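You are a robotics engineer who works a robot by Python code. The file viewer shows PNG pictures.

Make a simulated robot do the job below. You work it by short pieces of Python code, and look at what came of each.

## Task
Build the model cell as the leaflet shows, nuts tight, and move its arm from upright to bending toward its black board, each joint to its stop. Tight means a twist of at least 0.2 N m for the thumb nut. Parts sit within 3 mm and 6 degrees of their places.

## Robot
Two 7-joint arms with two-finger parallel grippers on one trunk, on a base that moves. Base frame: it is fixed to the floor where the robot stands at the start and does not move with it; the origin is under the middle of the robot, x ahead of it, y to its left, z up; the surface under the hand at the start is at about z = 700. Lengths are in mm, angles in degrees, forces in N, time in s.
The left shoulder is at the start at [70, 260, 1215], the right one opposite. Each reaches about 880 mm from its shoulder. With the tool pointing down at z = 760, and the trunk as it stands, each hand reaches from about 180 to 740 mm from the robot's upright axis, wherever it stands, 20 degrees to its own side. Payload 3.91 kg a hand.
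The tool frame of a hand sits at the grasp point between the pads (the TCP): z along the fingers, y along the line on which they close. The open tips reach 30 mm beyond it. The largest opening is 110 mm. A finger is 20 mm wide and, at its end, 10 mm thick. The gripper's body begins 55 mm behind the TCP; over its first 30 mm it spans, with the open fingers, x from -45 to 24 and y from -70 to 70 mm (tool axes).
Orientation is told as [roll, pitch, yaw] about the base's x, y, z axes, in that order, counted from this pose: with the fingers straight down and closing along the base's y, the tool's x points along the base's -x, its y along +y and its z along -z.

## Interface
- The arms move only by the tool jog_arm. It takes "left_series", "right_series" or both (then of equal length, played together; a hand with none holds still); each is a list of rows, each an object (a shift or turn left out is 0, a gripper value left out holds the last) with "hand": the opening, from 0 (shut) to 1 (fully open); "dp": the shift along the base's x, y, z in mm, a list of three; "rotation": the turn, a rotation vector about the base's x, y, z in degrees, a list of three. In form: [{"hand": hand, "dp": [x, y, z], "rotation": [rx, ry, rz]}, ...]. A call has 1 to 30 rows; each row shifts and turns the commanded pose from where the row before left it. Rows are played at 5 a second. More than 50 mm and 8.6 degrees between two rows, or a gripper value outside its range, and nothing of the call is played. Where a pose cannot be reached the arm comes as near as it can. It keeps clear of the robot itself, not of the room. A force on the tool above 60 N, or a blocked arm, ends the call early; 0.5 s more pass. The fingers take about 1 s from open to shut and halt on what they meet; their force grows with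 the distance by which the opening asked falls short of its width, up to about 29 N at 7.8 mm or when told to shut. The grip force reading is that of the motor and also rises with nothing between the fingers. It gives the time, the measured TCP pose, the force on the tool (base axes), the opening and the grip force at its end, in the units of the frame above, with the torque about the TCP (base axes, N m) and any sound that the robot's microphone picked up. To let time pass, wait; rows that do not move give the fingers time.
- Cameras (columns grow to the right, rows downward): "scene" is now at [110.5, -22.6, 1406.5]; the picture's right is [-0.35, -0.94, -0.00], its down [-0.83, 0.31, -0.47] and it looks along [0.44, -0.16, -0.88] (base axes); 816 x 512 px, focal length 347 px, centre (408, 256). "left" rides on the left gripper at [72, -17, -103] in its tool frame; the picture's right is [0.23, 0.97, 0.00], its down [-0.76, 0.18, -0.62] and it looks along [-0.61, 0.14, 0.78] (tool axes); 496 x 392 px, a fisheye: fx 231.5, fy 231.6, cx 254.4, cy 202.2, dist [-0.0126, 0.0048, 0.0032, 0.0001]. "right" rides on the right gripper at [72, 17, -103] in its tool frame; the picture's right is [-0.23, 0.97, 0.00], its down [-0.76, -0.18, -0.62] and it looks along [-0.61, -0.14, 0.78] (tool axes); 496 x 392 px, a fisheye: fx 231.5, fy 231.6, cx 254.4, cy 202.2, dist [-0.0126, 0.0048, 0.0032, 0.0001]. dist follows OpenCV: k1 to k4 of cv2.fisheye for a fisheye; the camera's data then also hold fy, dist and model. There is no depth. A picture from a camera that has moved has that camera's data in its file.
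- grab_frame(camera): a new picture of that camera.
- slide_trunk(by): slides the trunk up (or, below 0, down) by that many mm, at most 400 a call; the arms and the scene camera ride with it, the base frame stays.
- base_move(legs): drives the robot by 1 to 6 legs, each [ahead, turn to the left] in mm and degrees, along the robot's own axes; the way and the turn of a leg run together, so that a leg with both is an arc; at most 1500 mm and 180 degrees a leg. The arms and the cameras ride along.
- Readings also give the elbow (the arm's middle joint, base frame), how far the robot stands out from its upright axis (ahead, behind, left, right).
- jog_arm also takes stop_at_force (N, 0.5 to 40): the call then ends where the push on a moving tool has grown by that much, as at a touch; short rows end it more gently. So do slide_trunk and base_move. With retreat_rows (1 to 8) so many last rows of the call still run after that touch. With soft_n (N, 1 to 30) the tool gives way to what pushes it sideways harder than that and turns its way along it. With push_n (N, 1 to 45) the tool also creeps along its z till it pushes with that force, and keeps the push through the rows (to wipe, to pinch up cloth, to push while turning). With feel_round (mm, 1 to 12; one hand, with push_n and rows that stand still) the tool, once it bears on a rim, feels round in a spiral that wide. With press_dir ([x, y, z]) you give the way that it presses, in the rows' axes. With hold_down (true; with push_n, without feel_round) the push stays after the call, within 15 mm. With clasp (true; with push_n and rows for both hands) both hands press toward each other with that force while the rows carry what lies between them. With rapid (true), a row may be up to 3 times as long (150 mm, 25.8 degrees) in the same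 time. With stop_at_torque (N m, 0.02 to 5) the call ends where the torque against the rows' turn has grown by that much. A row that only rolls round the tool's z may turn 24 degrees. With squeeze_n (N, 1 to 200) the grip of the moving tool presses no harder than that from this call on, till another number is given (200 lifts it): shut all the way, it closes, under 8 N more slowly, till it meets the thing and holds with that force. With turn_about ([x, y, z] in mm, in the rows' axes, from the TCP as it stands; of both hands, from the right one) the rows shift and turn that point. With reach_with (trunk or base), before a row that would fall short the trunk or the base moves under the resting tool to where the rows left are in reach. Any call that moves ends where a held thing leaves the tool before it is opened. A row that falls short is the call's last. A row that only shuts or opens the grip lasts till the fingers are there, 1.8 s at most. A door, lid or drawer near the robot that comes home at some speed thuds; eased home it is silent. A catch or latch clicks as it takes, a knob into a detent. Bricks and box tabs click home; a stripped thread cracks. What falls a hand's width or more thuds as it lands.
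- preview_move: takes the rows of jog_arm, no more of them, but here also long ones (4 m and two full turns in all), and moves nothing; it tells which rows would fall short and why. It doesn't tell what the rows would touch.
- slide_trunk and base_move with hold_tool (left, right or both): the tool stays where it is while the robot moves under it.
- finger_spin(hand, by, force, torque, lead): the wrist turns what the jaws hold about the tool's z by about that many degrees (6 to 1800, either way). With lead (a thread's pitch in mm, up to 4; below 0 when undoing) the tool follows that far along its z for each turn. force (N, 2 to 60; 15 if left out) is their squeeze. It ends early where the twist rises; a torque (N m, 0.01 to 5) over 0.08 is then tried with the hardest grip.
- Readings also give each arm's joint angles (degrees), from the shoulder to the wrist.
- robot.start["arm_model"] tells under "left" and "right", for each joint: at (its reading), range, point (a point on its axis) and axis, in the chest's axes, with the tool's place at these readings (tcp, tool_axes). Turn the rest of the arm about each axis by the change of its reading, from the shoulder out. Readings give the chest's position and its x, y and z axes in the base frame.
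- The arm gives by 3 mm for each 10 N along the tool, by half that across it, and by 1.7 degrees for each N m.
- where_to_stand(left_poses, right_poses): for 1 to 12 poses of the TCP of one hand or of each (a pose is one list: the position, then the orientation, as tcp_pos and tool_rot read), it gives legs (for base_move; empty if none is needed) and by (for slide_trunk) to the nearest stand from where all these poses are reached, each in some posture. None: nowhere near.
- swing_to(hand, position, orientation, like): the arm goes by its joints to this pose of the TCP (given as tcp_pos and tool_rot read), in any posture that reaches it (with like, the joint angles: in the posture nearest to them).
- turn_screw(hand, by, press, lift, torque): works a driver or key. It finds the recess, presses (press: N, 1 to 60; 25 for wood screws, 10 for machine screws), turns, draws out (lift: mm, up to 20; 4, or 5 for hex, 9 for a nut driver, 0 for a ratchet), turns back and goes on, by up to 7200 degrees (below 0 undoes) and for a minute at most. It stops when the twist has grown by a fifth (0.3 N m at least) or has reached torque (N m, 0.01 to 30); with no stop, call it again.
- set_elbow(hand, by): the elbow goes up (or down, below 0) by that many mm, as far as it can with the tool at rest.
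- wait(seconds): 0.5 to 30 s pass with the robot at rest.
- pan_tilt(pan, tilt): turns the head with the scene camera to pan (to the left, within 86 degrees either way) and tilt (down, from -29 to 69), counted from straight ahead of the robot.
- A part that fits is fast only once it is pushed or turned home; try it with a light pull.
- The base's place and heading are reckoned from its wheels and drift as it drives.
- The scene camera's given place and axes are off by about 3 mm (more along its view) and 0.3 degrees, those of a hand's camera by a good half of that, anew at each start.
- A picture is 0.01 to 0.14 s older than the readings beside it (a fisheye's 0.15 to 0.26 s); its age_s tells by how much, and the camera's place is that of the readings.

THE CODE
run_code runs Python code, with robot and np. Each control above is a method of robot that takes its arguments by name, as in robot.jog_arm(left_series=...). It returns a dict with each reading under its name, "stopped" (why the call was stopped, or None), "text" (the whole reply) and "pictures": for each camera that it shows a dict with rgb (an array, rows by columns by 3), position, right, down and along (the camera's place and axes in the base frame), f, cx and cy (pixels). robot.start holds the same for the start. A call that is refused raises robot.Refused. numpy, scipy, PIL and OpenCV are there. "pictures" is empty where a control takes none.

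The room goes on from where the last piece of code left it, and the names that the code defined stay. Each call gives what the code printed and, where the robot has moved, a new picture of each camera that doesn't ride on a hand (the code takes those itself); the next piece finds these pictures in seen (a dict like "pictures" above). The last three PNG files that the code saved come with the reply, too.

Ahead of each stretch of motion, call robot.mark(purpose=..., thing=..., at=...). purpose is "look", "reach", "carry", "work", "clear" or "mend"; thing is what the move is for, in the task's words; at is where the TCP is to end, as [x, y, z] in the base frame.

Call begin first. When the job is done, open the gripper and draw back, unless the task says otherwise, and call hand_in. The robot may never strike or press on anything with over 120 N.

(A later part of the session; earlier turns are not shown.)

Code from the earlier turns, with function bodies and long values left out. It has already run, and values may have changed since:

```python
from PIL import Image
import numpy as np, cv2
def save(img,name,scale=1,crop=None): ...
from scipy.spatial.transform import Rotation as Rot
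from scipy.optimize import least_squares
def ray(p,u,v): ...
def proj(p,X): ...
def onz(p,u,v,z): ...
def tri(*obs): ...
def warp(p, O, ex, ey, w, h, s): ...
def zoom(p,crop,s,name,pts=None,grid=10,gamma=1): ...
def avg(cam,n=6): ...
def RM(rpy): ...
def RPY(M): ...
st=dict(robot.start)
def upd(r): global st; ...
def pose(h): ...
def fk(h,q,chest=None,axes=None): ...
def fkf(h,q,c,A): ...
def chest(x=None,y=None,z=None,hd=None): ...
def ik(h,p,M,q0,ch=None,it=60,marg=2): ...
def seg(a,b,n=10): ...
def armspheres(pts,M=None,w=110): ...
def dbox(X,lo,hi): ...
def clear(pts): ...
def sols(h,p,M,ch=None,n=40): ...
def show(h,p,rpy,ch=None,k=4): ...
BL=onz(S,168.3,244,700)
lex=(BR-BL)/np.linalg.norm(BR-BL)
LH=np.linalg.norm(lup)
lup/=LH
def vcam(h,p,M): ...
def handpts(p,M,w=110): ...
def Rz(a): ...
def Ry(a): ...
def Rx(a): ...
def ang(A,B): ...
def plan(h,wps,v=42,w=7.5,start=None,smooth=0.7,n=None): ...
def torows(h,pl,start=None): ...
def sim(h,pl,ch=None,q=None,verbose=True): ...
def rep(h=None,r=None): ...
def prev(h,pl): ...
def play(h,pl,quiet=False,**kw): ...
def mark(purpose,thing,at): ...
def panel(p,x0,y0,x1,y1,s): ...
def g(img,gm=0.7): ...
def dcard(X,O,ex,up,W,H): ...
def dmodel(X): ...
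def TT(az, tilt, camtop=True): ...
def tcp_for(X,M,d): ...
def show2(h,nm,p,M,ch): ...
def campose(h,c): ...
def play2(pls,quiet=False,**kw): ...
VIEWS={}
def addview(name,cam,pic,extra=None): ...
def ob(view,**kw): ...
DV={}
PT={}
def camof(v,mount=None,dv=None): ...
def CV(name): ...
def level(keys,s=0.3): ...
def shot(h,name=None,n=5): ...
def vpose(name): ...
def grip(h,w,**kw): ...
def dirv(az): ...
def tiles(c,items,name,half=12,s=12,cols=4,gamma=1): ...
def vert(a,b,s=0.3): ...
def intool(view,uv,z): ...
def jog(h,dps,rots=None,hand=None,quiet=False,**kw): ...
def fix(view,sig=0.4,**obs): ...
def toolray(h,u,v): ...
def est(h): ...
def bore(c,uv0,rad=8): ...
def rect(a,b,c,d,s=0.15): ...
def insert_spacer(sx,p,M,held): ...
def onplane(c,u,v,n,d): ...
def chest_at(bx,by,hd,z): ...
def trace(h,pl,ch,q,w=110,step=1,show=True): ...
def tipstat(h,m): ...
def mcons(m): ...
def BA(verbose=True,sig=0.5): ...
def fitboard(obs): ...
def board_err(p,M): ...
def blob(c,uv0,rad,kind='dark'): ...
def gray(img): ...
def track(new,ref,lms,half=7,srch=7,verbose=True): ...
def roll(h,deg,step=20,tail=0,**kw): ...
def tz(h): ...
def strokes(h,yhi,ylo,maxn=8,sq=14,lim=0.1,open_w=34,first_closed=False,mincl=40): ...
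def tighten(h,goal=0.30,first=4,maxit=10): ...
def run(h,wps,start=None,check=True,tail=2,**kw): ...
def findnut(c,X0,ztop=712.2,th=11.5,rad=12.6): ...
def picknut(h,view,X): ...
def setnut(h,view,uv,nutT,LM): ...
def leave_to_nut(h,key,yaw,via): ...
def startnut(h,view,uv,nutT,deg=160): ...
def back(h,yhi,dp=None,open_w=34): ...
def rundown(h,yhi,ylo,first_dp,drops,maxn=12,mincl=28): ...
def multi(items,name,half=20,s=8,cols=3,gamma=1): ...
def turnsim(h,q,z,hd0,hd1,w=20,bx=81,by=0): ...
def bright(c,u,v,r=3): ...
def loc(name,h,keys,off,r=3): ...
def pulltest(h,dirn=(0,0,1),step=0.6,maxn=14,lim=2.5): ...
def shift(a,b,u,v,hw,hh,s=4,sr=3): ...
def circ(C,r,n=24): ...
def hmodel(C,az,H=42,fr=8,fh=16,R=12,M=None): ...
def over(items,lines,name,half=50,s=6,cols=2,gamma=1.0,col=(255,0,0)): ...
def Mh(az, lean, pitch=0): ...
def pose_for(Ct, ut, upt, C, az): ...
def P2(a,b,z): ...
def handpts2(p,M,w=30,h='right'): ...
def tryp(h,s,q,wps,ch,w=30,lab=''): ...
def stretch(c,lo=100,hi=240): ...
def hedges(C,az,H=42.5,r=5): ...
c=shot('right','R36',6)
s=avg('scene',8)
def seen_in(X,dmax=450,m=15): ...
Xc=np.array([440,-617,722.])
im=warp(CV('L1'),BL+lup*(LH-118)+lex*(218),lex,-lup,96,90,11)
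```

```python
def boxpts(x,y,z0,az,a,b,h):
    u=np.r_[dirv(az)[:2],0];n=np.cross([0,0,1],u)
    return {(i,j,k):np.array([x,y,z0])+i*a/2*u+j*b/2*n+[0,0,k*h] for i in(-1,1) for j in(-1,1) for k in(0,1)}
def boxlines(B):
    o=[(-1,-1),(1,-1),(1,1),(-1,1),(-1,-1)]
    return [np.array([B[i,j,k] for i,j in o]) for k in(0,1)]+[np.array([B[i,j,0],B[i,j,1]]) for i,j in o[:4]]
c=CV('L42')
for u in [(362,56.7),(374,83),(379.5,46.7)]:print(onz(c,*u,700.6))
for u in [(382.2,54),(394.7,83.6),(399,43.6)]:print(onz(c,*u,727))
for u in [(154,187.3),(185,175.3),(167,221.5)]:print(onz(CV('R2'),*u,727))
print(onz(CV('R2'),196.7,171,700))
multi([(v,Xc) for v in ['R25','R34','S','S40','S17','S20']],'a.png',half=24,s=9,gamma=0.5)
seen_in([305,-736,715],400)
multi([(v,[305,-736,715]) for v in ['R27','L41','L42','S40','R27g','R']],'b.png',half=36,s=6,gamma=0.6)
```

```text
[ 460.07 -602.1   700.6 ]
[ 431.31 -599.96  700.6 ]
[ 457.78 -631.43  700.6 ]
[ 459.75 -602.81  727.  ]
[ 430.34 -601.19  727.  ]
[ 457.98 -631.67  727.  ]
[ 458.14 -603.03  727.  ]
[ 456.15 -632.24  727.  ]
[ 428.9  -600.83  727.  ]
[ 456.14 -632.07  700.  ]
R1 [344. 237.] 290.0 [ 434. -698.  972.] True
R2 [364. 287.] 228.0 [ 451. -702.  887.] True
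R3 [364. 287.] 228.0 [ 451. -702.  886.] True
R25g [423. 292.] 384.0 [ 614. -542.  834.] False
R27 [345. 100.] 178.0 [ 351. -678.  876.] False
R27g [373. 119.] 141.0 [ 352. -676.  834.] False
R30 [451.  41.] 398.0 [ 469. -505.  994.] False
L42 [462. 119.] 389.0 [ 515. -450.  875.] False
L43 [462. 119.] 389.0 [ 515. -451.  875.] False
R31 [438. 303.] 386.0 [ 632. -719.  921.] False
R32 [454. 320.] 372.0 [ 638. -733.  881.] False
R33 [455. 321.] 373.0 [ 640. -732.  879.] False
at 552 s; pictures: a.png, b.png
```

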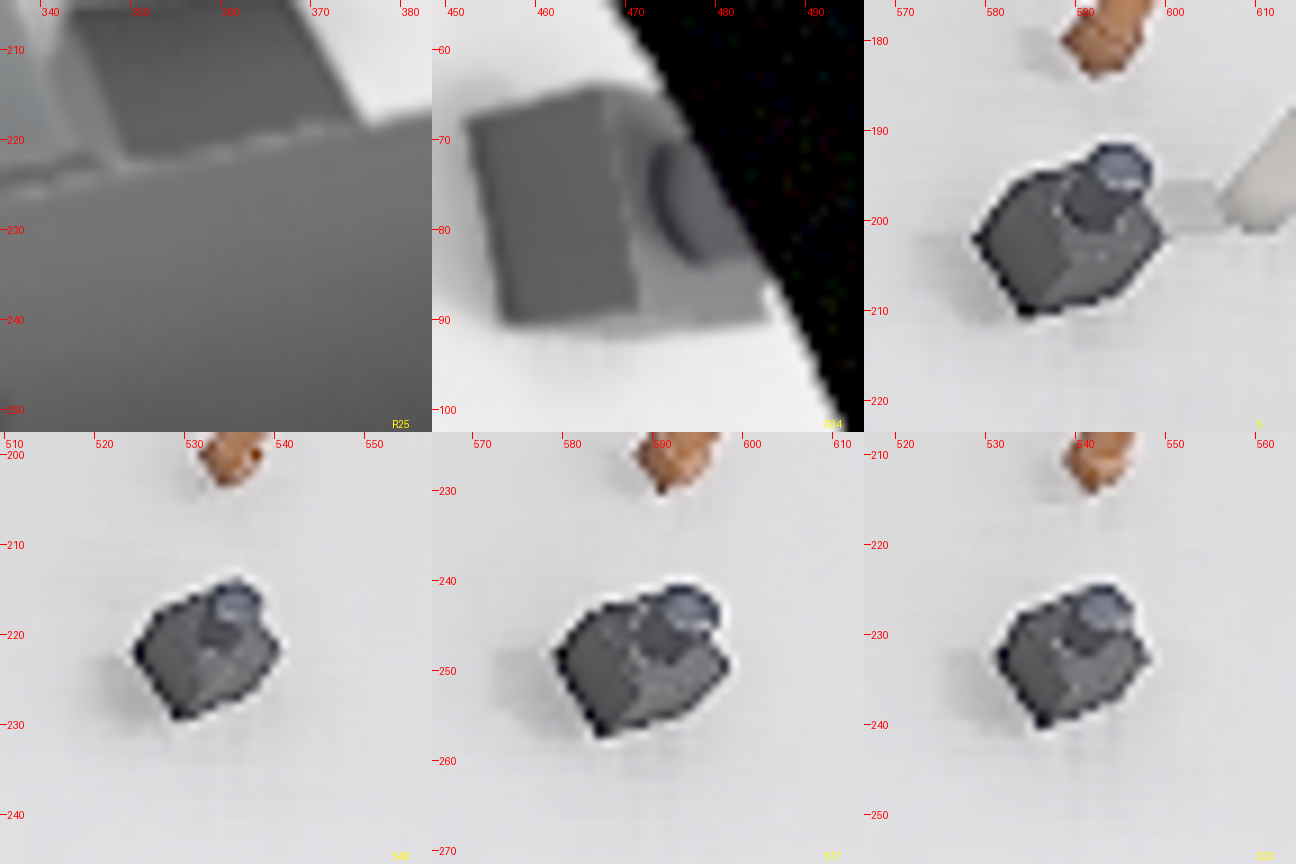

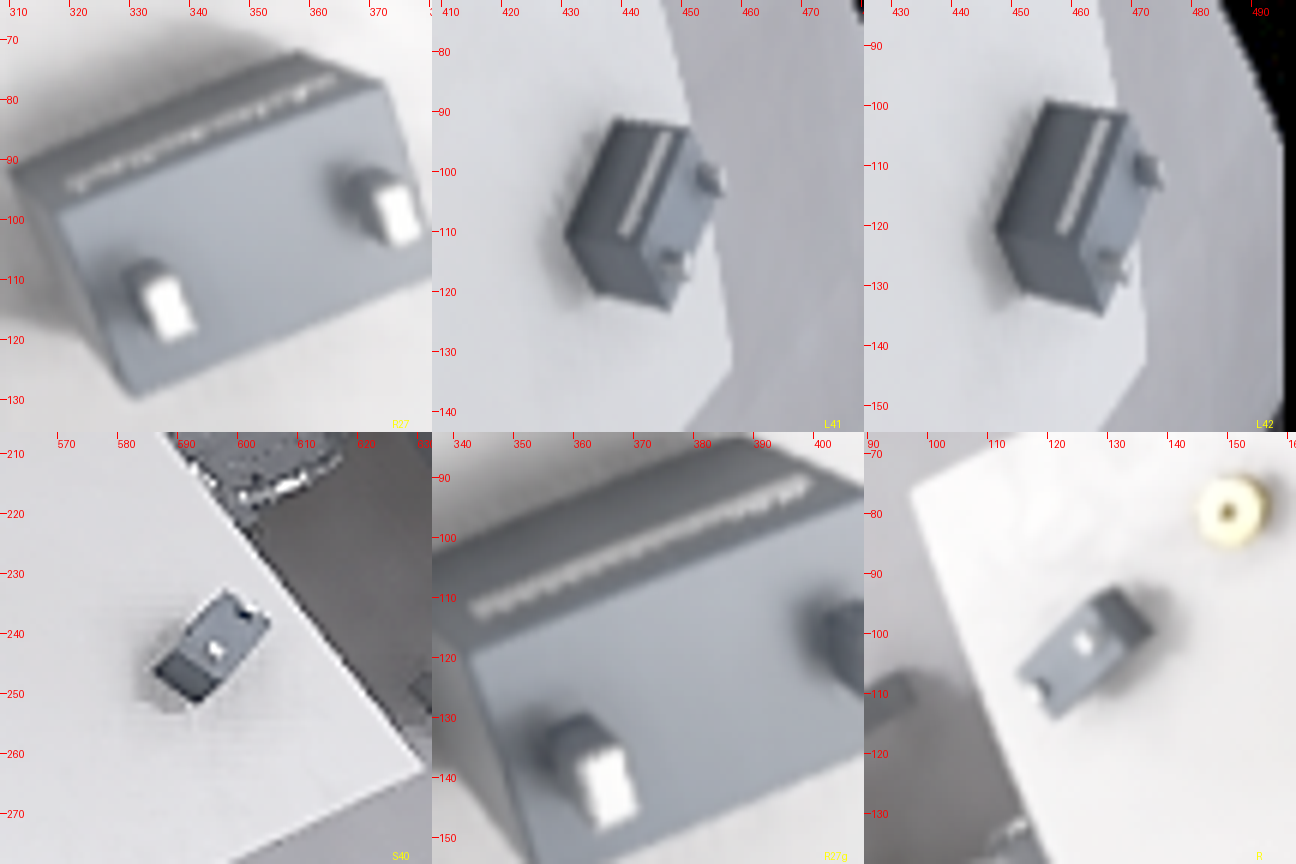

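```python
print({k:PT[k].round(1) for k in('bFL','bFR','bNL','bNR')})
Xf=[498,-670,715];seen_in(Xf,300)
multi([(v,Xf) for v in ['R1','R2','R25','R25g','L41','S']],'a.png',half=30,s=7,gamma=0.8)
seen_in([792,-150.5,715],260)
```

```text
{'bFL': array([619.4, 276.7, 713.8]), 'bFR': array([611. , 126.9, 713.8]), 'bNL': array([520.2, 281.7, 713.9]), 'bNR': array([511.7, 132.5, 713.8])}
R1 [232. 104.] 266.0 [ 434. -698.  972.] True
R2 [213. 105.] 181.0 [ 451. -702.  887.] True
R3 [213. 105.] 181.0 [ 451. -702.  886.] True
R25 [411. 172.] 238.0 [ 616. -541.  876.] False
R25g [435. 196.] 210.0 [ 614. -542.  834.] False
R31 [332. 263.] 250.0 [ 632. -719.  921.] False
R32 [341. 294.] 226.0 [ 638. -733.  881.] False
R33 [343. 295.] 226.0 [ 640. -732.  879.] False
R13 [273. 129.] 182.0 [ 718. -163.  881.] False
R14 [316. 191.] 179.0 [ 778. -131.  893.] False
R15 [332. 224.] 143.0 [ 796. -119.  854.] False
R16 [332. 224.] 142.0 [ 796. -119.  854.] False
at 552 s; pictures: a.png
```

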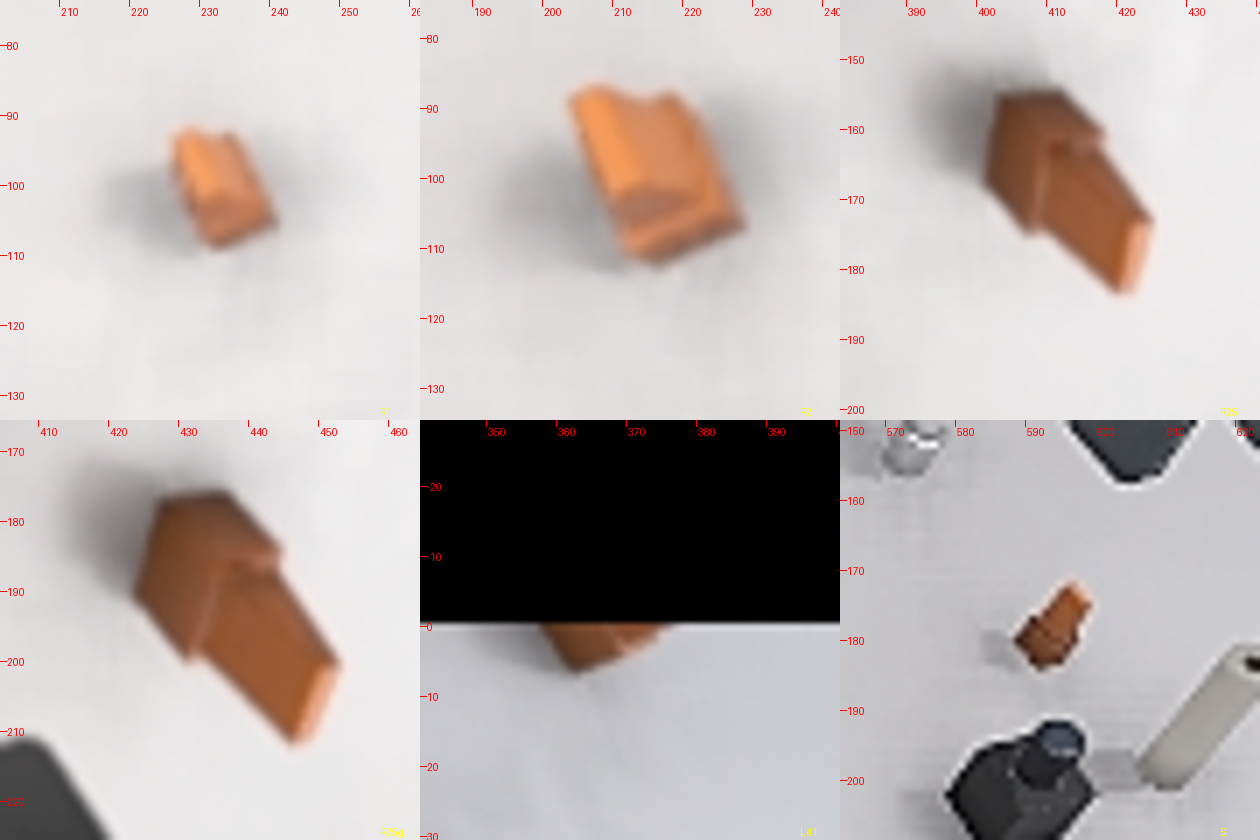

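```python
print(onz(CV('R2'),216,112.5,700),onz(CV('R2'),229,106.8,700),onz(CV('R2'),205.8,87.5,733),onz(CV('R2'),211.5,103,733))
print(tri((CV('R2'),206,87.5),(CV('R25'),423.7,173)),tri((CV('R2'),211.5,102.5),(CV('R25'),421,183)))
print(tri((CV('R2'),206,87.5),(CV('R25'),421,183)),tri((CV('R2'),211.5,102.5),(CV('R25'),423.7,173)))
multi([(v,[792,-150.5,715]) for v in ['R13','R14','R15']],'a.png',half=30,s=7,gamma=0.8)
```

```text
[ 494.74 -666.86  700.  ] [ 494.61 -678.57  700.  ] [ 507.04 -673.13  733.  ] [ 494.69 -672.7   733.  ]
(array([ 507.08, -672.64,  731.63]), [0.75, 0.56]) (array([ 495.52, -672.45,  731.14]), [0.06, 0.04])
(array([ 502.61, -670.91,  736.68]), [6.23, 4.52]) (array([ 499.94, -674.2 ,  726.14]), [5.48, 4.05])
at 552 s; pictures: a.png
```

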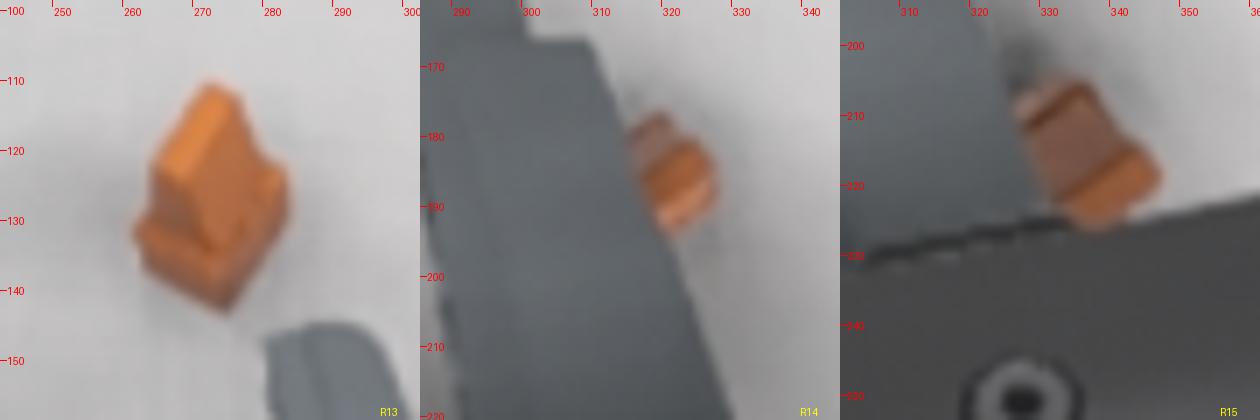

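```python
ch=chest();qr=np.array(st['right_joint angles']);sr=est('right')
cube=np.array([443,-616.7,700]);keyF=np.array([474,-56.6,1066]);keyN=np.array([412,-53.5,1066])
for pit in (0,10,20,30):
    Mg=Mh(-3.9,0,pit);pg=tcp_for(cube+[0,0,17],Mg,20)
    s1,q1=tryp('right',sr,qr,[(sr[0]+[-15,0,50],None),(pg+[-20,60,90],Mg),(pg+[0,0,50],Mg),(pg,Mg)],ch,lab='pick %d'%pit)
    pq=tcp_for(keyF+[0,0,17],Mg,20)
    s1,q1=tryp('right',s1,q1,[(pg+[0,0,80],None),([440,-300,1100],None),(pq+[0,-40,70],None),(pq+[0,0,40],None),(pq,None)],ch,lab='   place')
```

```text
pick 0 clr 186 139 err 0.1 q [  65.   66. -125.   73.  -31.    5.  -72.] elb [ 313. -592. 1199.]
   place clr 89 3 err 3.8 q [ 132.    0. -128.  125.  -38.   17.   32.] elb [ 447. -233. 1532.]
pick 10 clr 204 160 err 0.0 q [  62.   71. -125.   79.  -18.   -2.  -74.] elb [ 281. -607. 1205.]
   place clr 87 3 err 36.3 q [ 142.   -9. -136.  131.  -27.    6.   40.] elb [ 400. -173. 1568.]
pick 20 clr 221 167 err 0.0 q [  56.   74. -125.   83.   -2.   -7.  -76.] elb [ 258. -614. 1204.]
   place clr 81 2 err 60.5 q [ 150.  -21. -141.  136.  -19.   -5.   47.] elb [ 348. -103. 1579.]
pick 30 clr 231 166 err 0.0 q [  49.   74. -126.   83.   16.  -11.  -79.] elb [ 245. -615. 1193.]
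   place clr 72 2 err 87.8 q [ 144.  -21. -129.  140.  -42.  -15.   60.] elb [ 373.  -98. 1557.]
at 552 s; pictures: none, as the robot has not moved
```

```python
for ztr in (1340,1380,1420):
  ch=chest_at(81.6,-.6,0.8,ztr);s=(sr[0]+[-15,0,50+ztr-1291],sr[1]);print('---',ztr)
  for azp,azq,pit in ((-3.9,-3.2,0),(-3.9,-3.2,15),(-93.9,86.8,0),(-93.9,86.8,20),(86.1,86.8,0),(-93.9,-93.2,0)):
    Mg=Mh(azp,0,pit);pg=tcp_for(cube+[0,0,17],Mg,20)
    s1,q1=tryp('right',s,qr,[(pg+[-20,60,90],Mg),(pg+[0,0,50],Mg),(pg,Mg)],ch,lab='pick %d %d'%(azp,pit))
    Mq=Mh(azq,0,pit);pq=tcp_for(keyF+[0,0,17],Mq,20);Mm=Mh((azp+azq)/2,0,pit)
    s1,q1=tryp('right',s1,q1,[(pg+[0,0,80],None),([440,-300,1100],Mm),(pq+[0,-40,70],Mq),(pq+[0,0,40],None),(pq,None)],ch,lab='      place %d'%azq)
```

```text
--- 1340
pick -3 0 clr 186 139 err 0.0 q [  57.   59. -125.   62.  -24.    9.  -70.] elb [ 330. -569. 1207.]
      place -3 clr 89 3 err 0.7 q [ 124.   -1. -128.  124.  -41.   10.   31.] elb [ 478. -226. 1537.]
pick -3 15 clr 213 167 err 0.0 q [  51.   65. -125.   71.   -4.   -2.  -72.] elb [ 289. -591. 1214.]
      place -3 clr 85 3 err 42.4 q [ 136.  -17. -139.  132.  -28.   -7.   44.] elb [ 418. -128. 1581.]
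pick -93 0 clr 186 143 err 0.0 q [  55.   60. -121.   62.  -27.    8.   17.] elb [ 324. -571. 1204.]
      place 86 clr 89 0 err 1.4 q [ 124.   -1. -128.  124.  -41.   10.  -59.] elb [ 479. -227. 1535.]
pick -93 20 clr 172 131 err 0.1 q [  56.   56. -120.   70.  -37.  -19.   25.] elb [ 344. -555. 1195.]
      place 86 clr 84 0 err 60.2 q [ 125.   10. -139.  131.  -19.   -4.  -69.] elb [ 478. -302. 1535.]
pick 86 0 clr 186 149 err 0.0 q [  59.   58. -130.   63.  -22.   10. -158.] elb [ 335. -567. 1210.]
      place 86 clr 89 0 err 0.8 q [ 124.   -1. -128.  124.  -41.   10.  -59.] elb [ 478. -226. 1537.]
pick -93 0 clr 186 143 err 0.0 q [  55.   60. -121.   62.  -27.    8.   17.] elb [ 324. -571. 1204.]
      place -93 clr 89 0 err 0.8 q [ 124.   -1. -128.  124.  -41.   10.  121.] elb [ 478. -226. 1537.]
--- 1380
pick -3 0 clr 186 139 err 0.0 q [  50.   53. -125.   51.  -20.   14.  -69.] elb [ 338. -544. 1207.]
      place -3 clr 89 3 err 0.0 q [ 101.    7. -107.  121.  -71.    2.   27.] elb [ 529. -272. 1446.]
pick -3 15 clr 213 167 err 0.0 q [  45.   59. -125.   61.    0.    2.  -69.] elb [ 299. -569. 1215.]
      place -3 clr 85 3 err 33.4 q [ 127.  -17. -139.  131.  -33.  -13.   44.] elb [ 451. -127. 1577.]
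pick -93 0 clr 186 143 err 0.0 q [  48.   54. -119.   50.  -23.   13.   17.] elb [ 331. -545. 1203.]
      place 86 clr 89 0 err 0.0 q [ 100.    8. -105.  121.  -73.    1.  -64.] elb [ 530. -274. 1437.]
pick -93 20 clr 172 131 err 0.0 q [  49.   51. -116.   59.  -34.  -16.   23.] elb [ 346. -532. 1197.]
      place 86 clr 84 0 err 44.4 q [ 118.   10. -139.  129.  -21.   -9.  -72.] elb [ 500. -301. 1533.]
pick 86 0 clr 186 149 err 0.0 q [  52.   52. -132.   52.  -16.   15. -154.] elb [ 344. -541. 1210.]
      place 86 clr 89 0 err 0.0 q [ 105.    6. -112.  122.  -64.    3.  -63.] elb [ 524. -263. 1469.]
pick -93 0 clr 186 143 err 0.0 q [  48.   54. -119.   50.  -23.   13.   17.] elb [ 331. -545. 1203.]
      place -93 clr 89 0 err 0.0 q [  97.    8. -102.  121.  -77.    1.  116.] elb [ 532. -278. 1422.]
--- 1420
pick -3 0 clr 186 139 err 0.1 q [  42.   45. -125.   34.  -15.   22.  -66.] elb [ 337. -505. 1195.]
      place -3 clr 89 3 err 0.0 q [  96.    6. -110.  119.  -70.   -4.   24.] elb [ 533. -268. 1450.]
pick -3 15 clr 213 167 err 0.1 q [  38.   52. -123.   47.    4.    7.  -65.] elb [ 301. -539. 1209.]
      place -3 clr 85 3 err 20.3 q [ 119.  -17. -140.  128.  -38.  -17.   44.] elb [ 478. -127. 1570.]
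pick -93 0 clr 186 143 err 0.1 q [  40.   45. -117.   33.  -21.   21.   17.] elb [ 333. -505. 1191.]
      place 86 clr 89 0 err 0.0 q [  95.    7. -108.  118.  -72.   -4.  -66.] elb [ 534. -270. 1443.]
pick -93 20 clr 172 131 err 0.0 q [  42.   44. -113.   45.  -31.  -11.   19.] elb [ 344. -500. 1195.]
      place 86 clr 84 0 err 28.8 q [ 110.   11. -138.  127.  -24.  -13.  -76.] elb [ 517. -308. 1524.]
pick 86 0 clr 186 149 err 0.0 q [  44.   44. -133.   35.  -10.   22. -150.] elb [ 341. -505. 1198.]
      place 86 clr 89 0 err 0.0 q [ 101.    4. -117.  119.  -62.   -2.  -64.] elb [ 530. -255. 1482.]
pick -93 0 clr 186 143 err 0.1 q [  40.   45. -117.   33.  -21.   21.   17.] elb [ 333. -505. 1191.]
      place -93 clr 89 0 err 0.0 q [  91.    8. -102.  118.  -79.   -5.  113.] elb [ 534. -277. 1418.]
at 552 s; pictures: none, as the robot has not moved
```

```python
mark('clear','handle',[388,-348,860])
r=jog('right',[[0,0,-1],[0,0,0],[0,0,0]],hand=[None,20,30],quiet=True)
r=upd(robot.slide_trunk(by=92));rep('right',r)
Mg=Mh(-3.9,0,0);pg=tcp_for(cube+[0,0,18],Mg,20)
mark('reach','camera cube',pg)
r=run('right',[(pg+[-12,70,100],Mg,52),(pg+[0,3,65],Mg,52,30),(pg+[0,0,50],Mg,52,15)],v=42)
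c=shot('right','R37',6)
B=boxpts(443,-616.7,700,-3.9,29.3,29.3,27)
over([('R37',cube+[0,0,20])],boxlines(B)+[circ(cube+[0,0,27],8.7),circ(cube+[0,0,45],8.7)],'a.png',half=60,s=9,cols=1,gamma=0.6)
save(c['rgb'],'b.png',2)
```

```text
right t 554.3 tcp [388.3, -348.7, 861.5] rot [-0.2, 22.1, 177.0] F [-0.8, -0.4, 0.4] T [-0.02, 0.0, 0.03] w 29.5 0.1 
   q [51.1, 61.7, -123.7, 122.4, 2.1, -58.1, -72.8] elb [306.8, -578.2, 1242.5] clr 229 chest [83.1, -0.4, 1384.4]
sim 11 rows; arm clr 206 hand clr 149 err 0.0 [  57.   61. -125.   64.  -26.    8.  -71.] [ 328. -574. 1258.]
right t 557.2 tcp [442.9, -615.1, 787.7] rot [0.1, -0.2, 175.8] F [0.0, 0.2, 0.9] T [0.01, 0.02, 0.01] w 51.6 0.0 
   q [56.6, 60.6, -122.5, 63.6, -27.0, 7.9, -71.8] elb [329.0, -576.4, 1252.9] clr 205 chest [82.7, -0.5, 1384.1]
   left_mean force : [-0.14, -0.07, 0.04]
   right_mean force : [0.19, -0.35, 0.18]
   right joints allow a turn about the tool's z of : [360.0, -110.0]
at 557 s; pictures: scene, a.png, b.png
```

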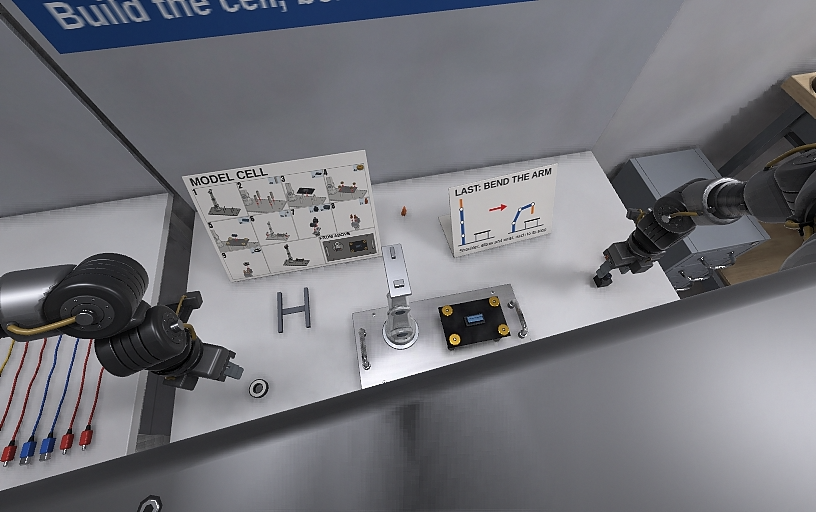

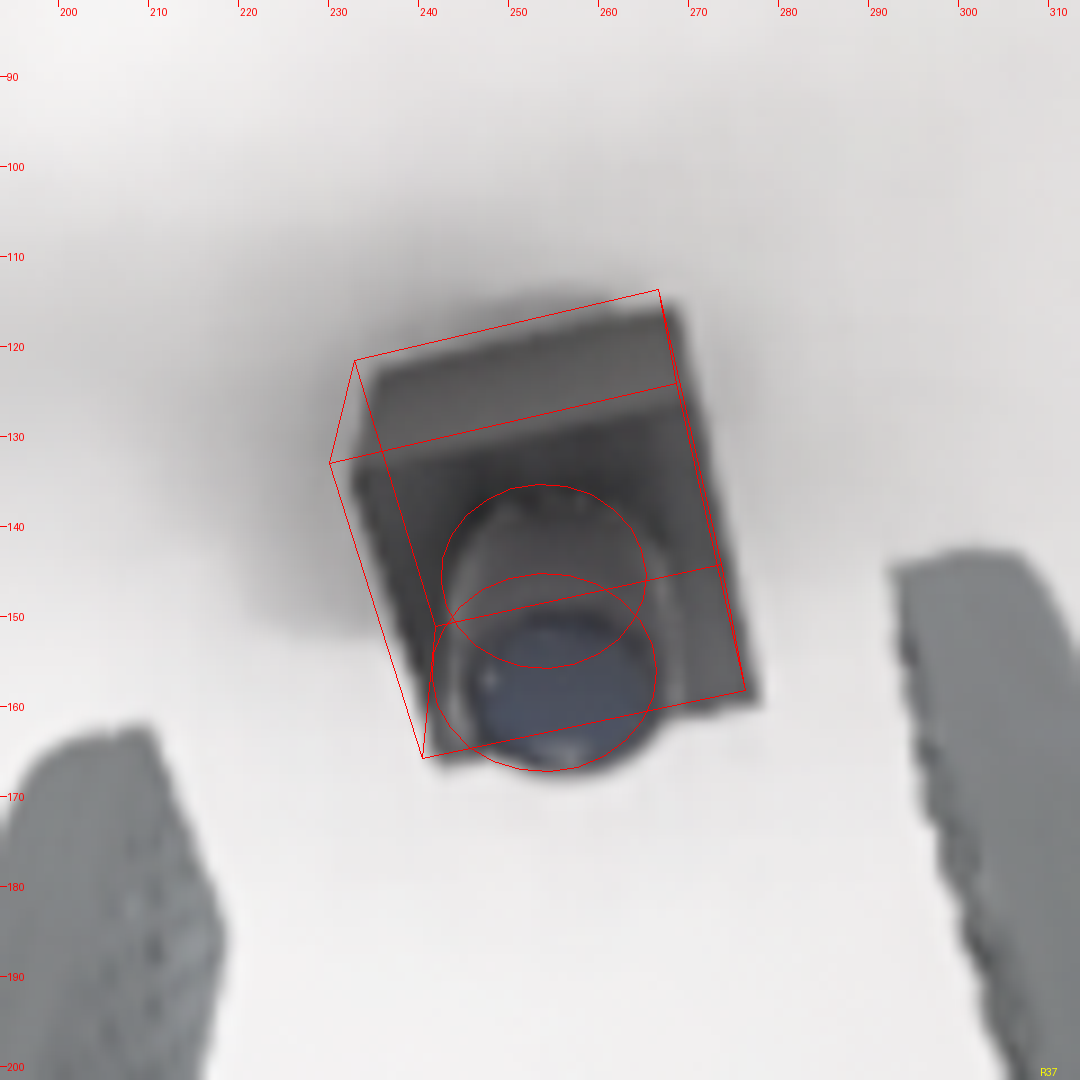

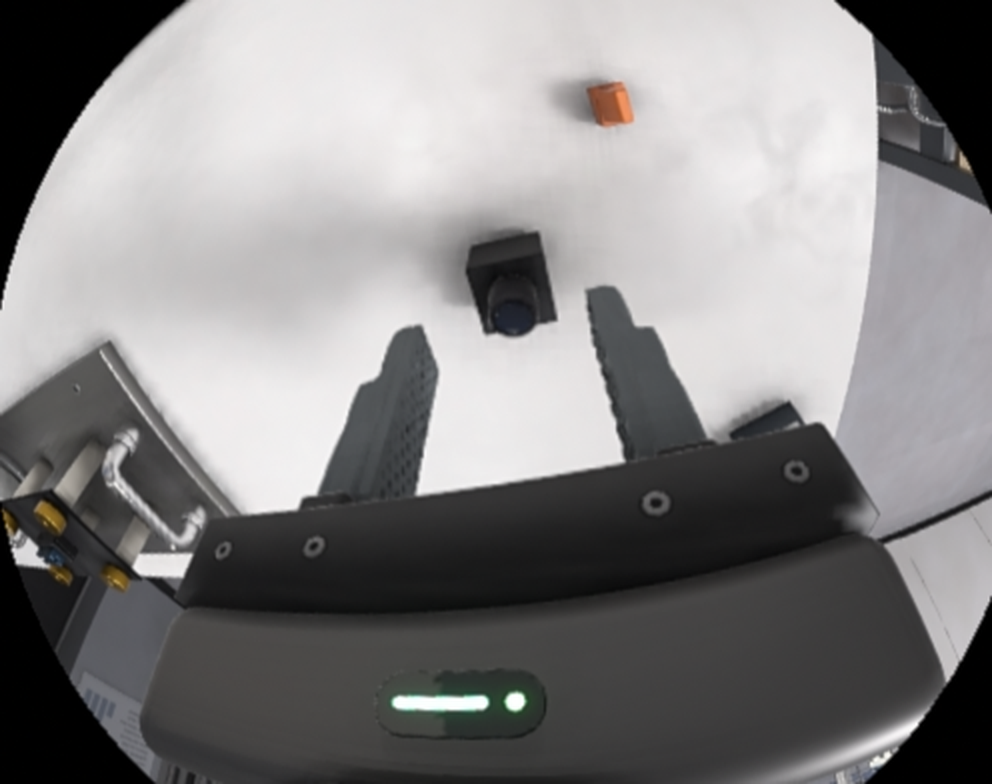

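```python
def fitbox(c,obs,x0,free,z0=700):
    # obs {(i,j,k):uv}; x0=[x,y,az,a,b,h]; free indexes
    x0=np.array(x0,float)
    def f(v):
        x=x0.copy();x[free]=v;B=boxpts(x[0],x[1],z0,*x[2:]);return np.concatenate([proj(c,B[k])-np.array(u) for k,u in obs.items()])
    s=least_squares(f,x0[free]);x=x0.copy();x[free]=s.x;print('box',x.round(2),'res',s.fun.round(1));return x
c=CV('R37')
x=fitbox(c,{(1,1,0):(234.8,122.3),(1,-1,0):(268.7,114.8),(1,1,1):(232.2,134.2),(-1,1,1):(242,167.2),(-1,-1,1):(278.2,159.8)},[443,-616.7,-3.9,29.3,29.3,27],[0,1,2,3,4,5])
p,M=vpose('R37');cube=np.array([x[0],x[1],700]);cube_az=x[2]
Mg=Mh(cube_az,0,0);pg=cube+[0,0,38.5]
d=pg-p;rv=Rot.from_matrix(Mg@M.T).as_rotvec(degrees=True);print(d,rv)
r=jog('right',[d*[.6,.6,.3],d*[.4,.4,.35],d*[0,0,.25],d*[0,0,.1],[0,0,0]],rots=[rv*.6,rv*.4]+[[0,0,0]]*3,hand=[50,46,42,39,38],quiet=True)
r=grip('right',0)
c=shot('right','R38',6)
over([('R38',cube+[0,0,20])],boxlines(boxpts(x[0],x[1],700,*x[2:]))+[circ(cube+[0,0,45],8.5)],'a.png',half=60,s=9,cols=1,gamma=0.6)
```

```text
box [ 441.7  -617.88   -4.47   29.31   29.38   27.77] res [-0.  -0.   0.   0.  -0.1  0.   0.1 -0.1 -0.   0.1]
[ -1.58  -1.47 -49.07] [ 0.07 -0.21 -0.27]
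right t 560.2 tcp [441.1, -617.8, 738.2] rot [0.0, -0.1, 175.8] F [-0.4, 0.1, 0.0] T [-0.02, -0.03, 0.01] w 29.1 28.8 
   q [48.1, 53.3, -121.3, 50.2, -21.7, 13.5, -70.8] elb [333.8, -543.8, 1207.1] clr 188 chest [82.7, -0.6, 1384.1]
   left_mean force : [-0.09, -0.23, 0.1]
   right_mean force : [-0.29, -0.18, 0.35]
   right joints allow a turn about the tool's z of : [360.0, -110.0]
at 560 s; pictures: scene, a.png
```

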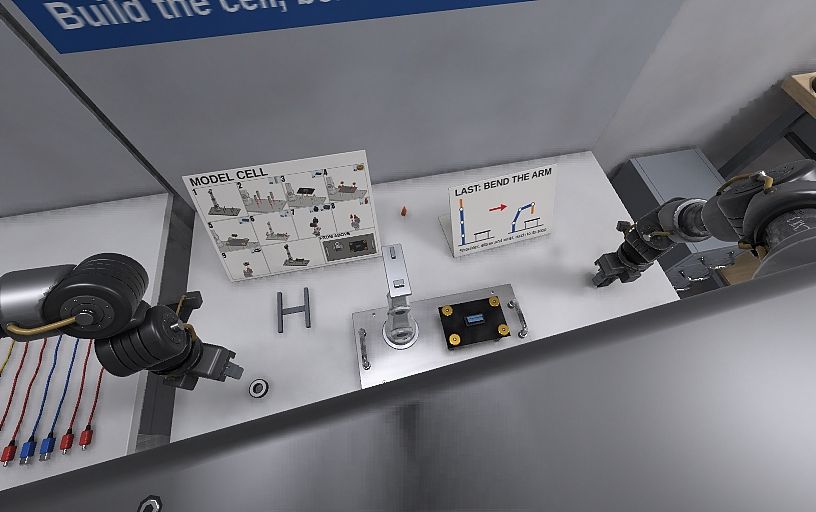

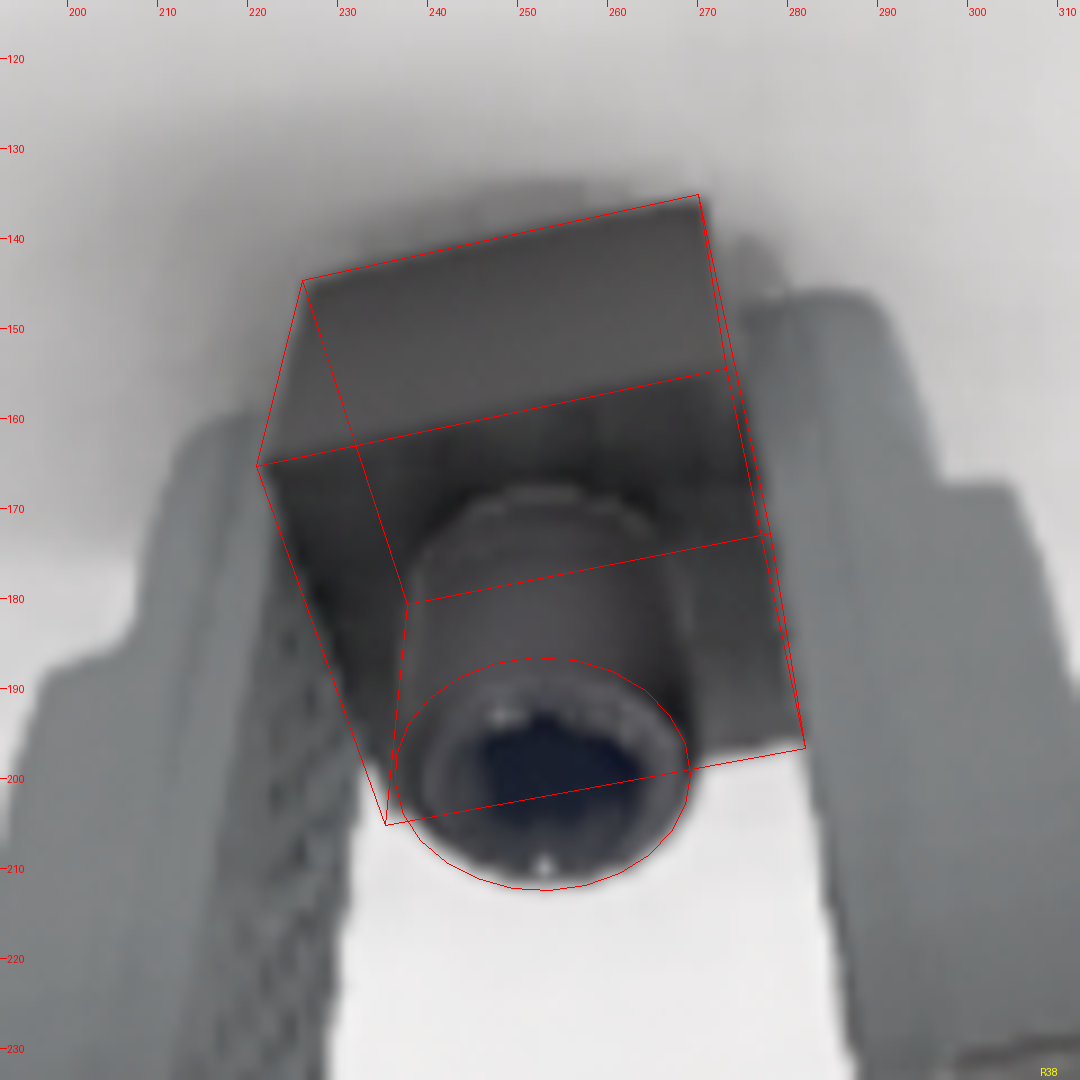

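```python
c=CV('R38');p,M=vpose('R38')
x=fitbox(c,{(1,1,0):(226.3,145),(1,-1,0):(270.6,135.7),(1,1,1):(221.7,165),(-1,-1,1):(281.6,195.5)},[441.7,-617.9,-4.5,29.3,29.3,27.3],[0,1,2,5])
cC=M.T@(np.array([x[0],x[1],700])-p);cU=M.T@np.r_[dirv(x[2])[:2],0];cUp=M.T@[0,0,1.];print(cC,cU,cUp)
pq,Mq=pose_for(cC,cU,cUp,keyF,-3.2);print(pq,RPY(Mq))
mark('carry','camera cube',pq)
r=run('right',[(p+[0,3,60],None,None,30),([445,-420,960],None,None),([448,-220,1140],Mq,None),(pq+[-20,-45,55],Mq,None),(pq+[-15,-8,45],Mq,None,20)],v=45)
c=shot('right','R39',8);save(c['rgb'],'a.png',2)
zoom(c,(200,60,320,200),8,'b.png')
```

```text
box [ 441.26 -617.89   -4.51   29.3    29.3    26.27] res [ 0.1  0.2 -0.3 -0.  -0.  -0.4  0.2  0.3]
[ 0.17 -0.22 37.73] [ 1.    0.01 -0.  ] [-0. -0. -1.]
[ 473.94  -56.87 1103.73] [ -0.08  -0.19 177.12]
sim 21 rows; arm clr 135 hand clr 42 err 0.1 [ 104.    9. -100.  127.  -75.    6.   31.] [ 526. -285. 1470.]
right t 565.0 tcp [458.6, -63.0, 1149.1] rot [-0.2, 0.1, 176.7] F [-0.3, -0.1, -0.5] T [0.0, -0.02, 0.01] w 29.1 28.8 
   q [109.9, 7.8, -107.2, 127.2, -66.6, 7.2, 32.1] elb [515.7, -274.6, 1501.9] clr 136 chest [83.0, -0.6, 1382.9]
   left_mean force : [0.13, -0.12, 0.0]
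   right_mean force : [0.3, 0.04, -0.41]
   right joints allow a turn about the tool's z of : [140.0, -200.0]
at 565 s; pictures: scene, a.png, b.png
```

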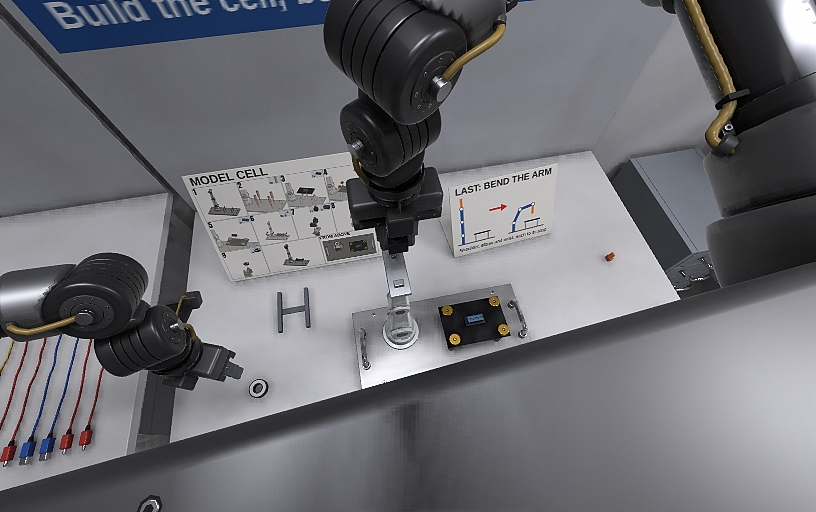

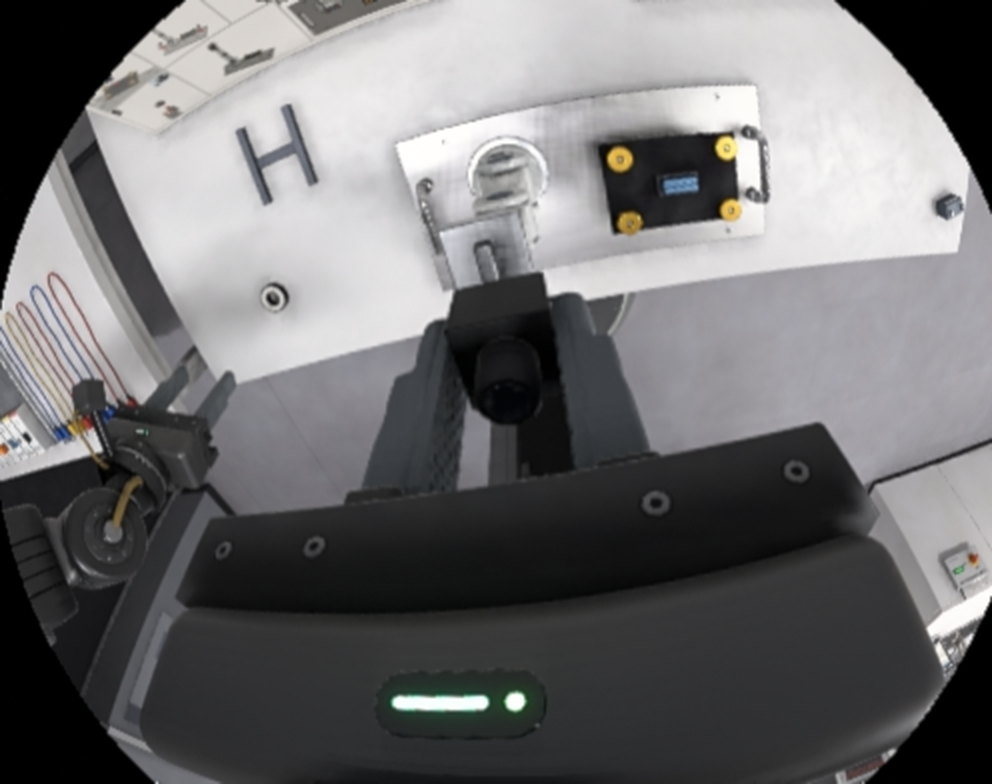

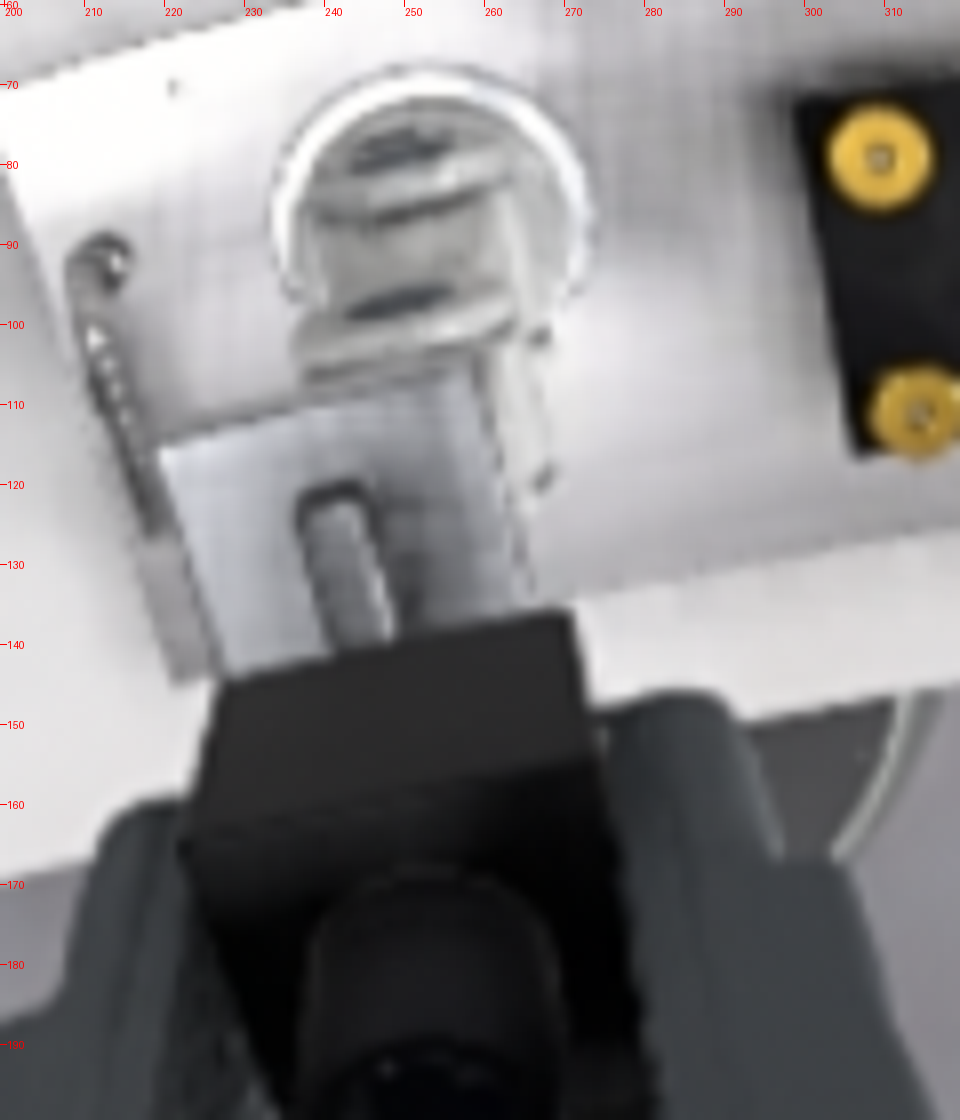

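```python
c=CV('R39');s=avg('scene',8);addview('S42','scene',s)
ks=['stud_FL_t','stud_NL_t','stud_FR_t','stud_NR_t','plateFL','plateFR','plateNR','scrFL']
tiles(c,[(k,PT[k]) for k in ks],'a.png',half=10,s=14,cols=4)
ims=[zoom(CV('S'),(318,126,370,196),10,None),zoom(CV('S41'),(368,206,420,276),10,None)]
Image.fromarray(np.hstack(ims)).save('b.png')
tiles(CV('S41'),[(k,PT[k]) for k in ['stud_FL_t','stud_NL_t','stud_FR_t','stud_NR_t','plateFL','plateFR','plateNL','scrFL']],'c.png',half=10,s=14,cols=4)
```

```text
at 565 s; pictures: a.png, b.png, c.png
```

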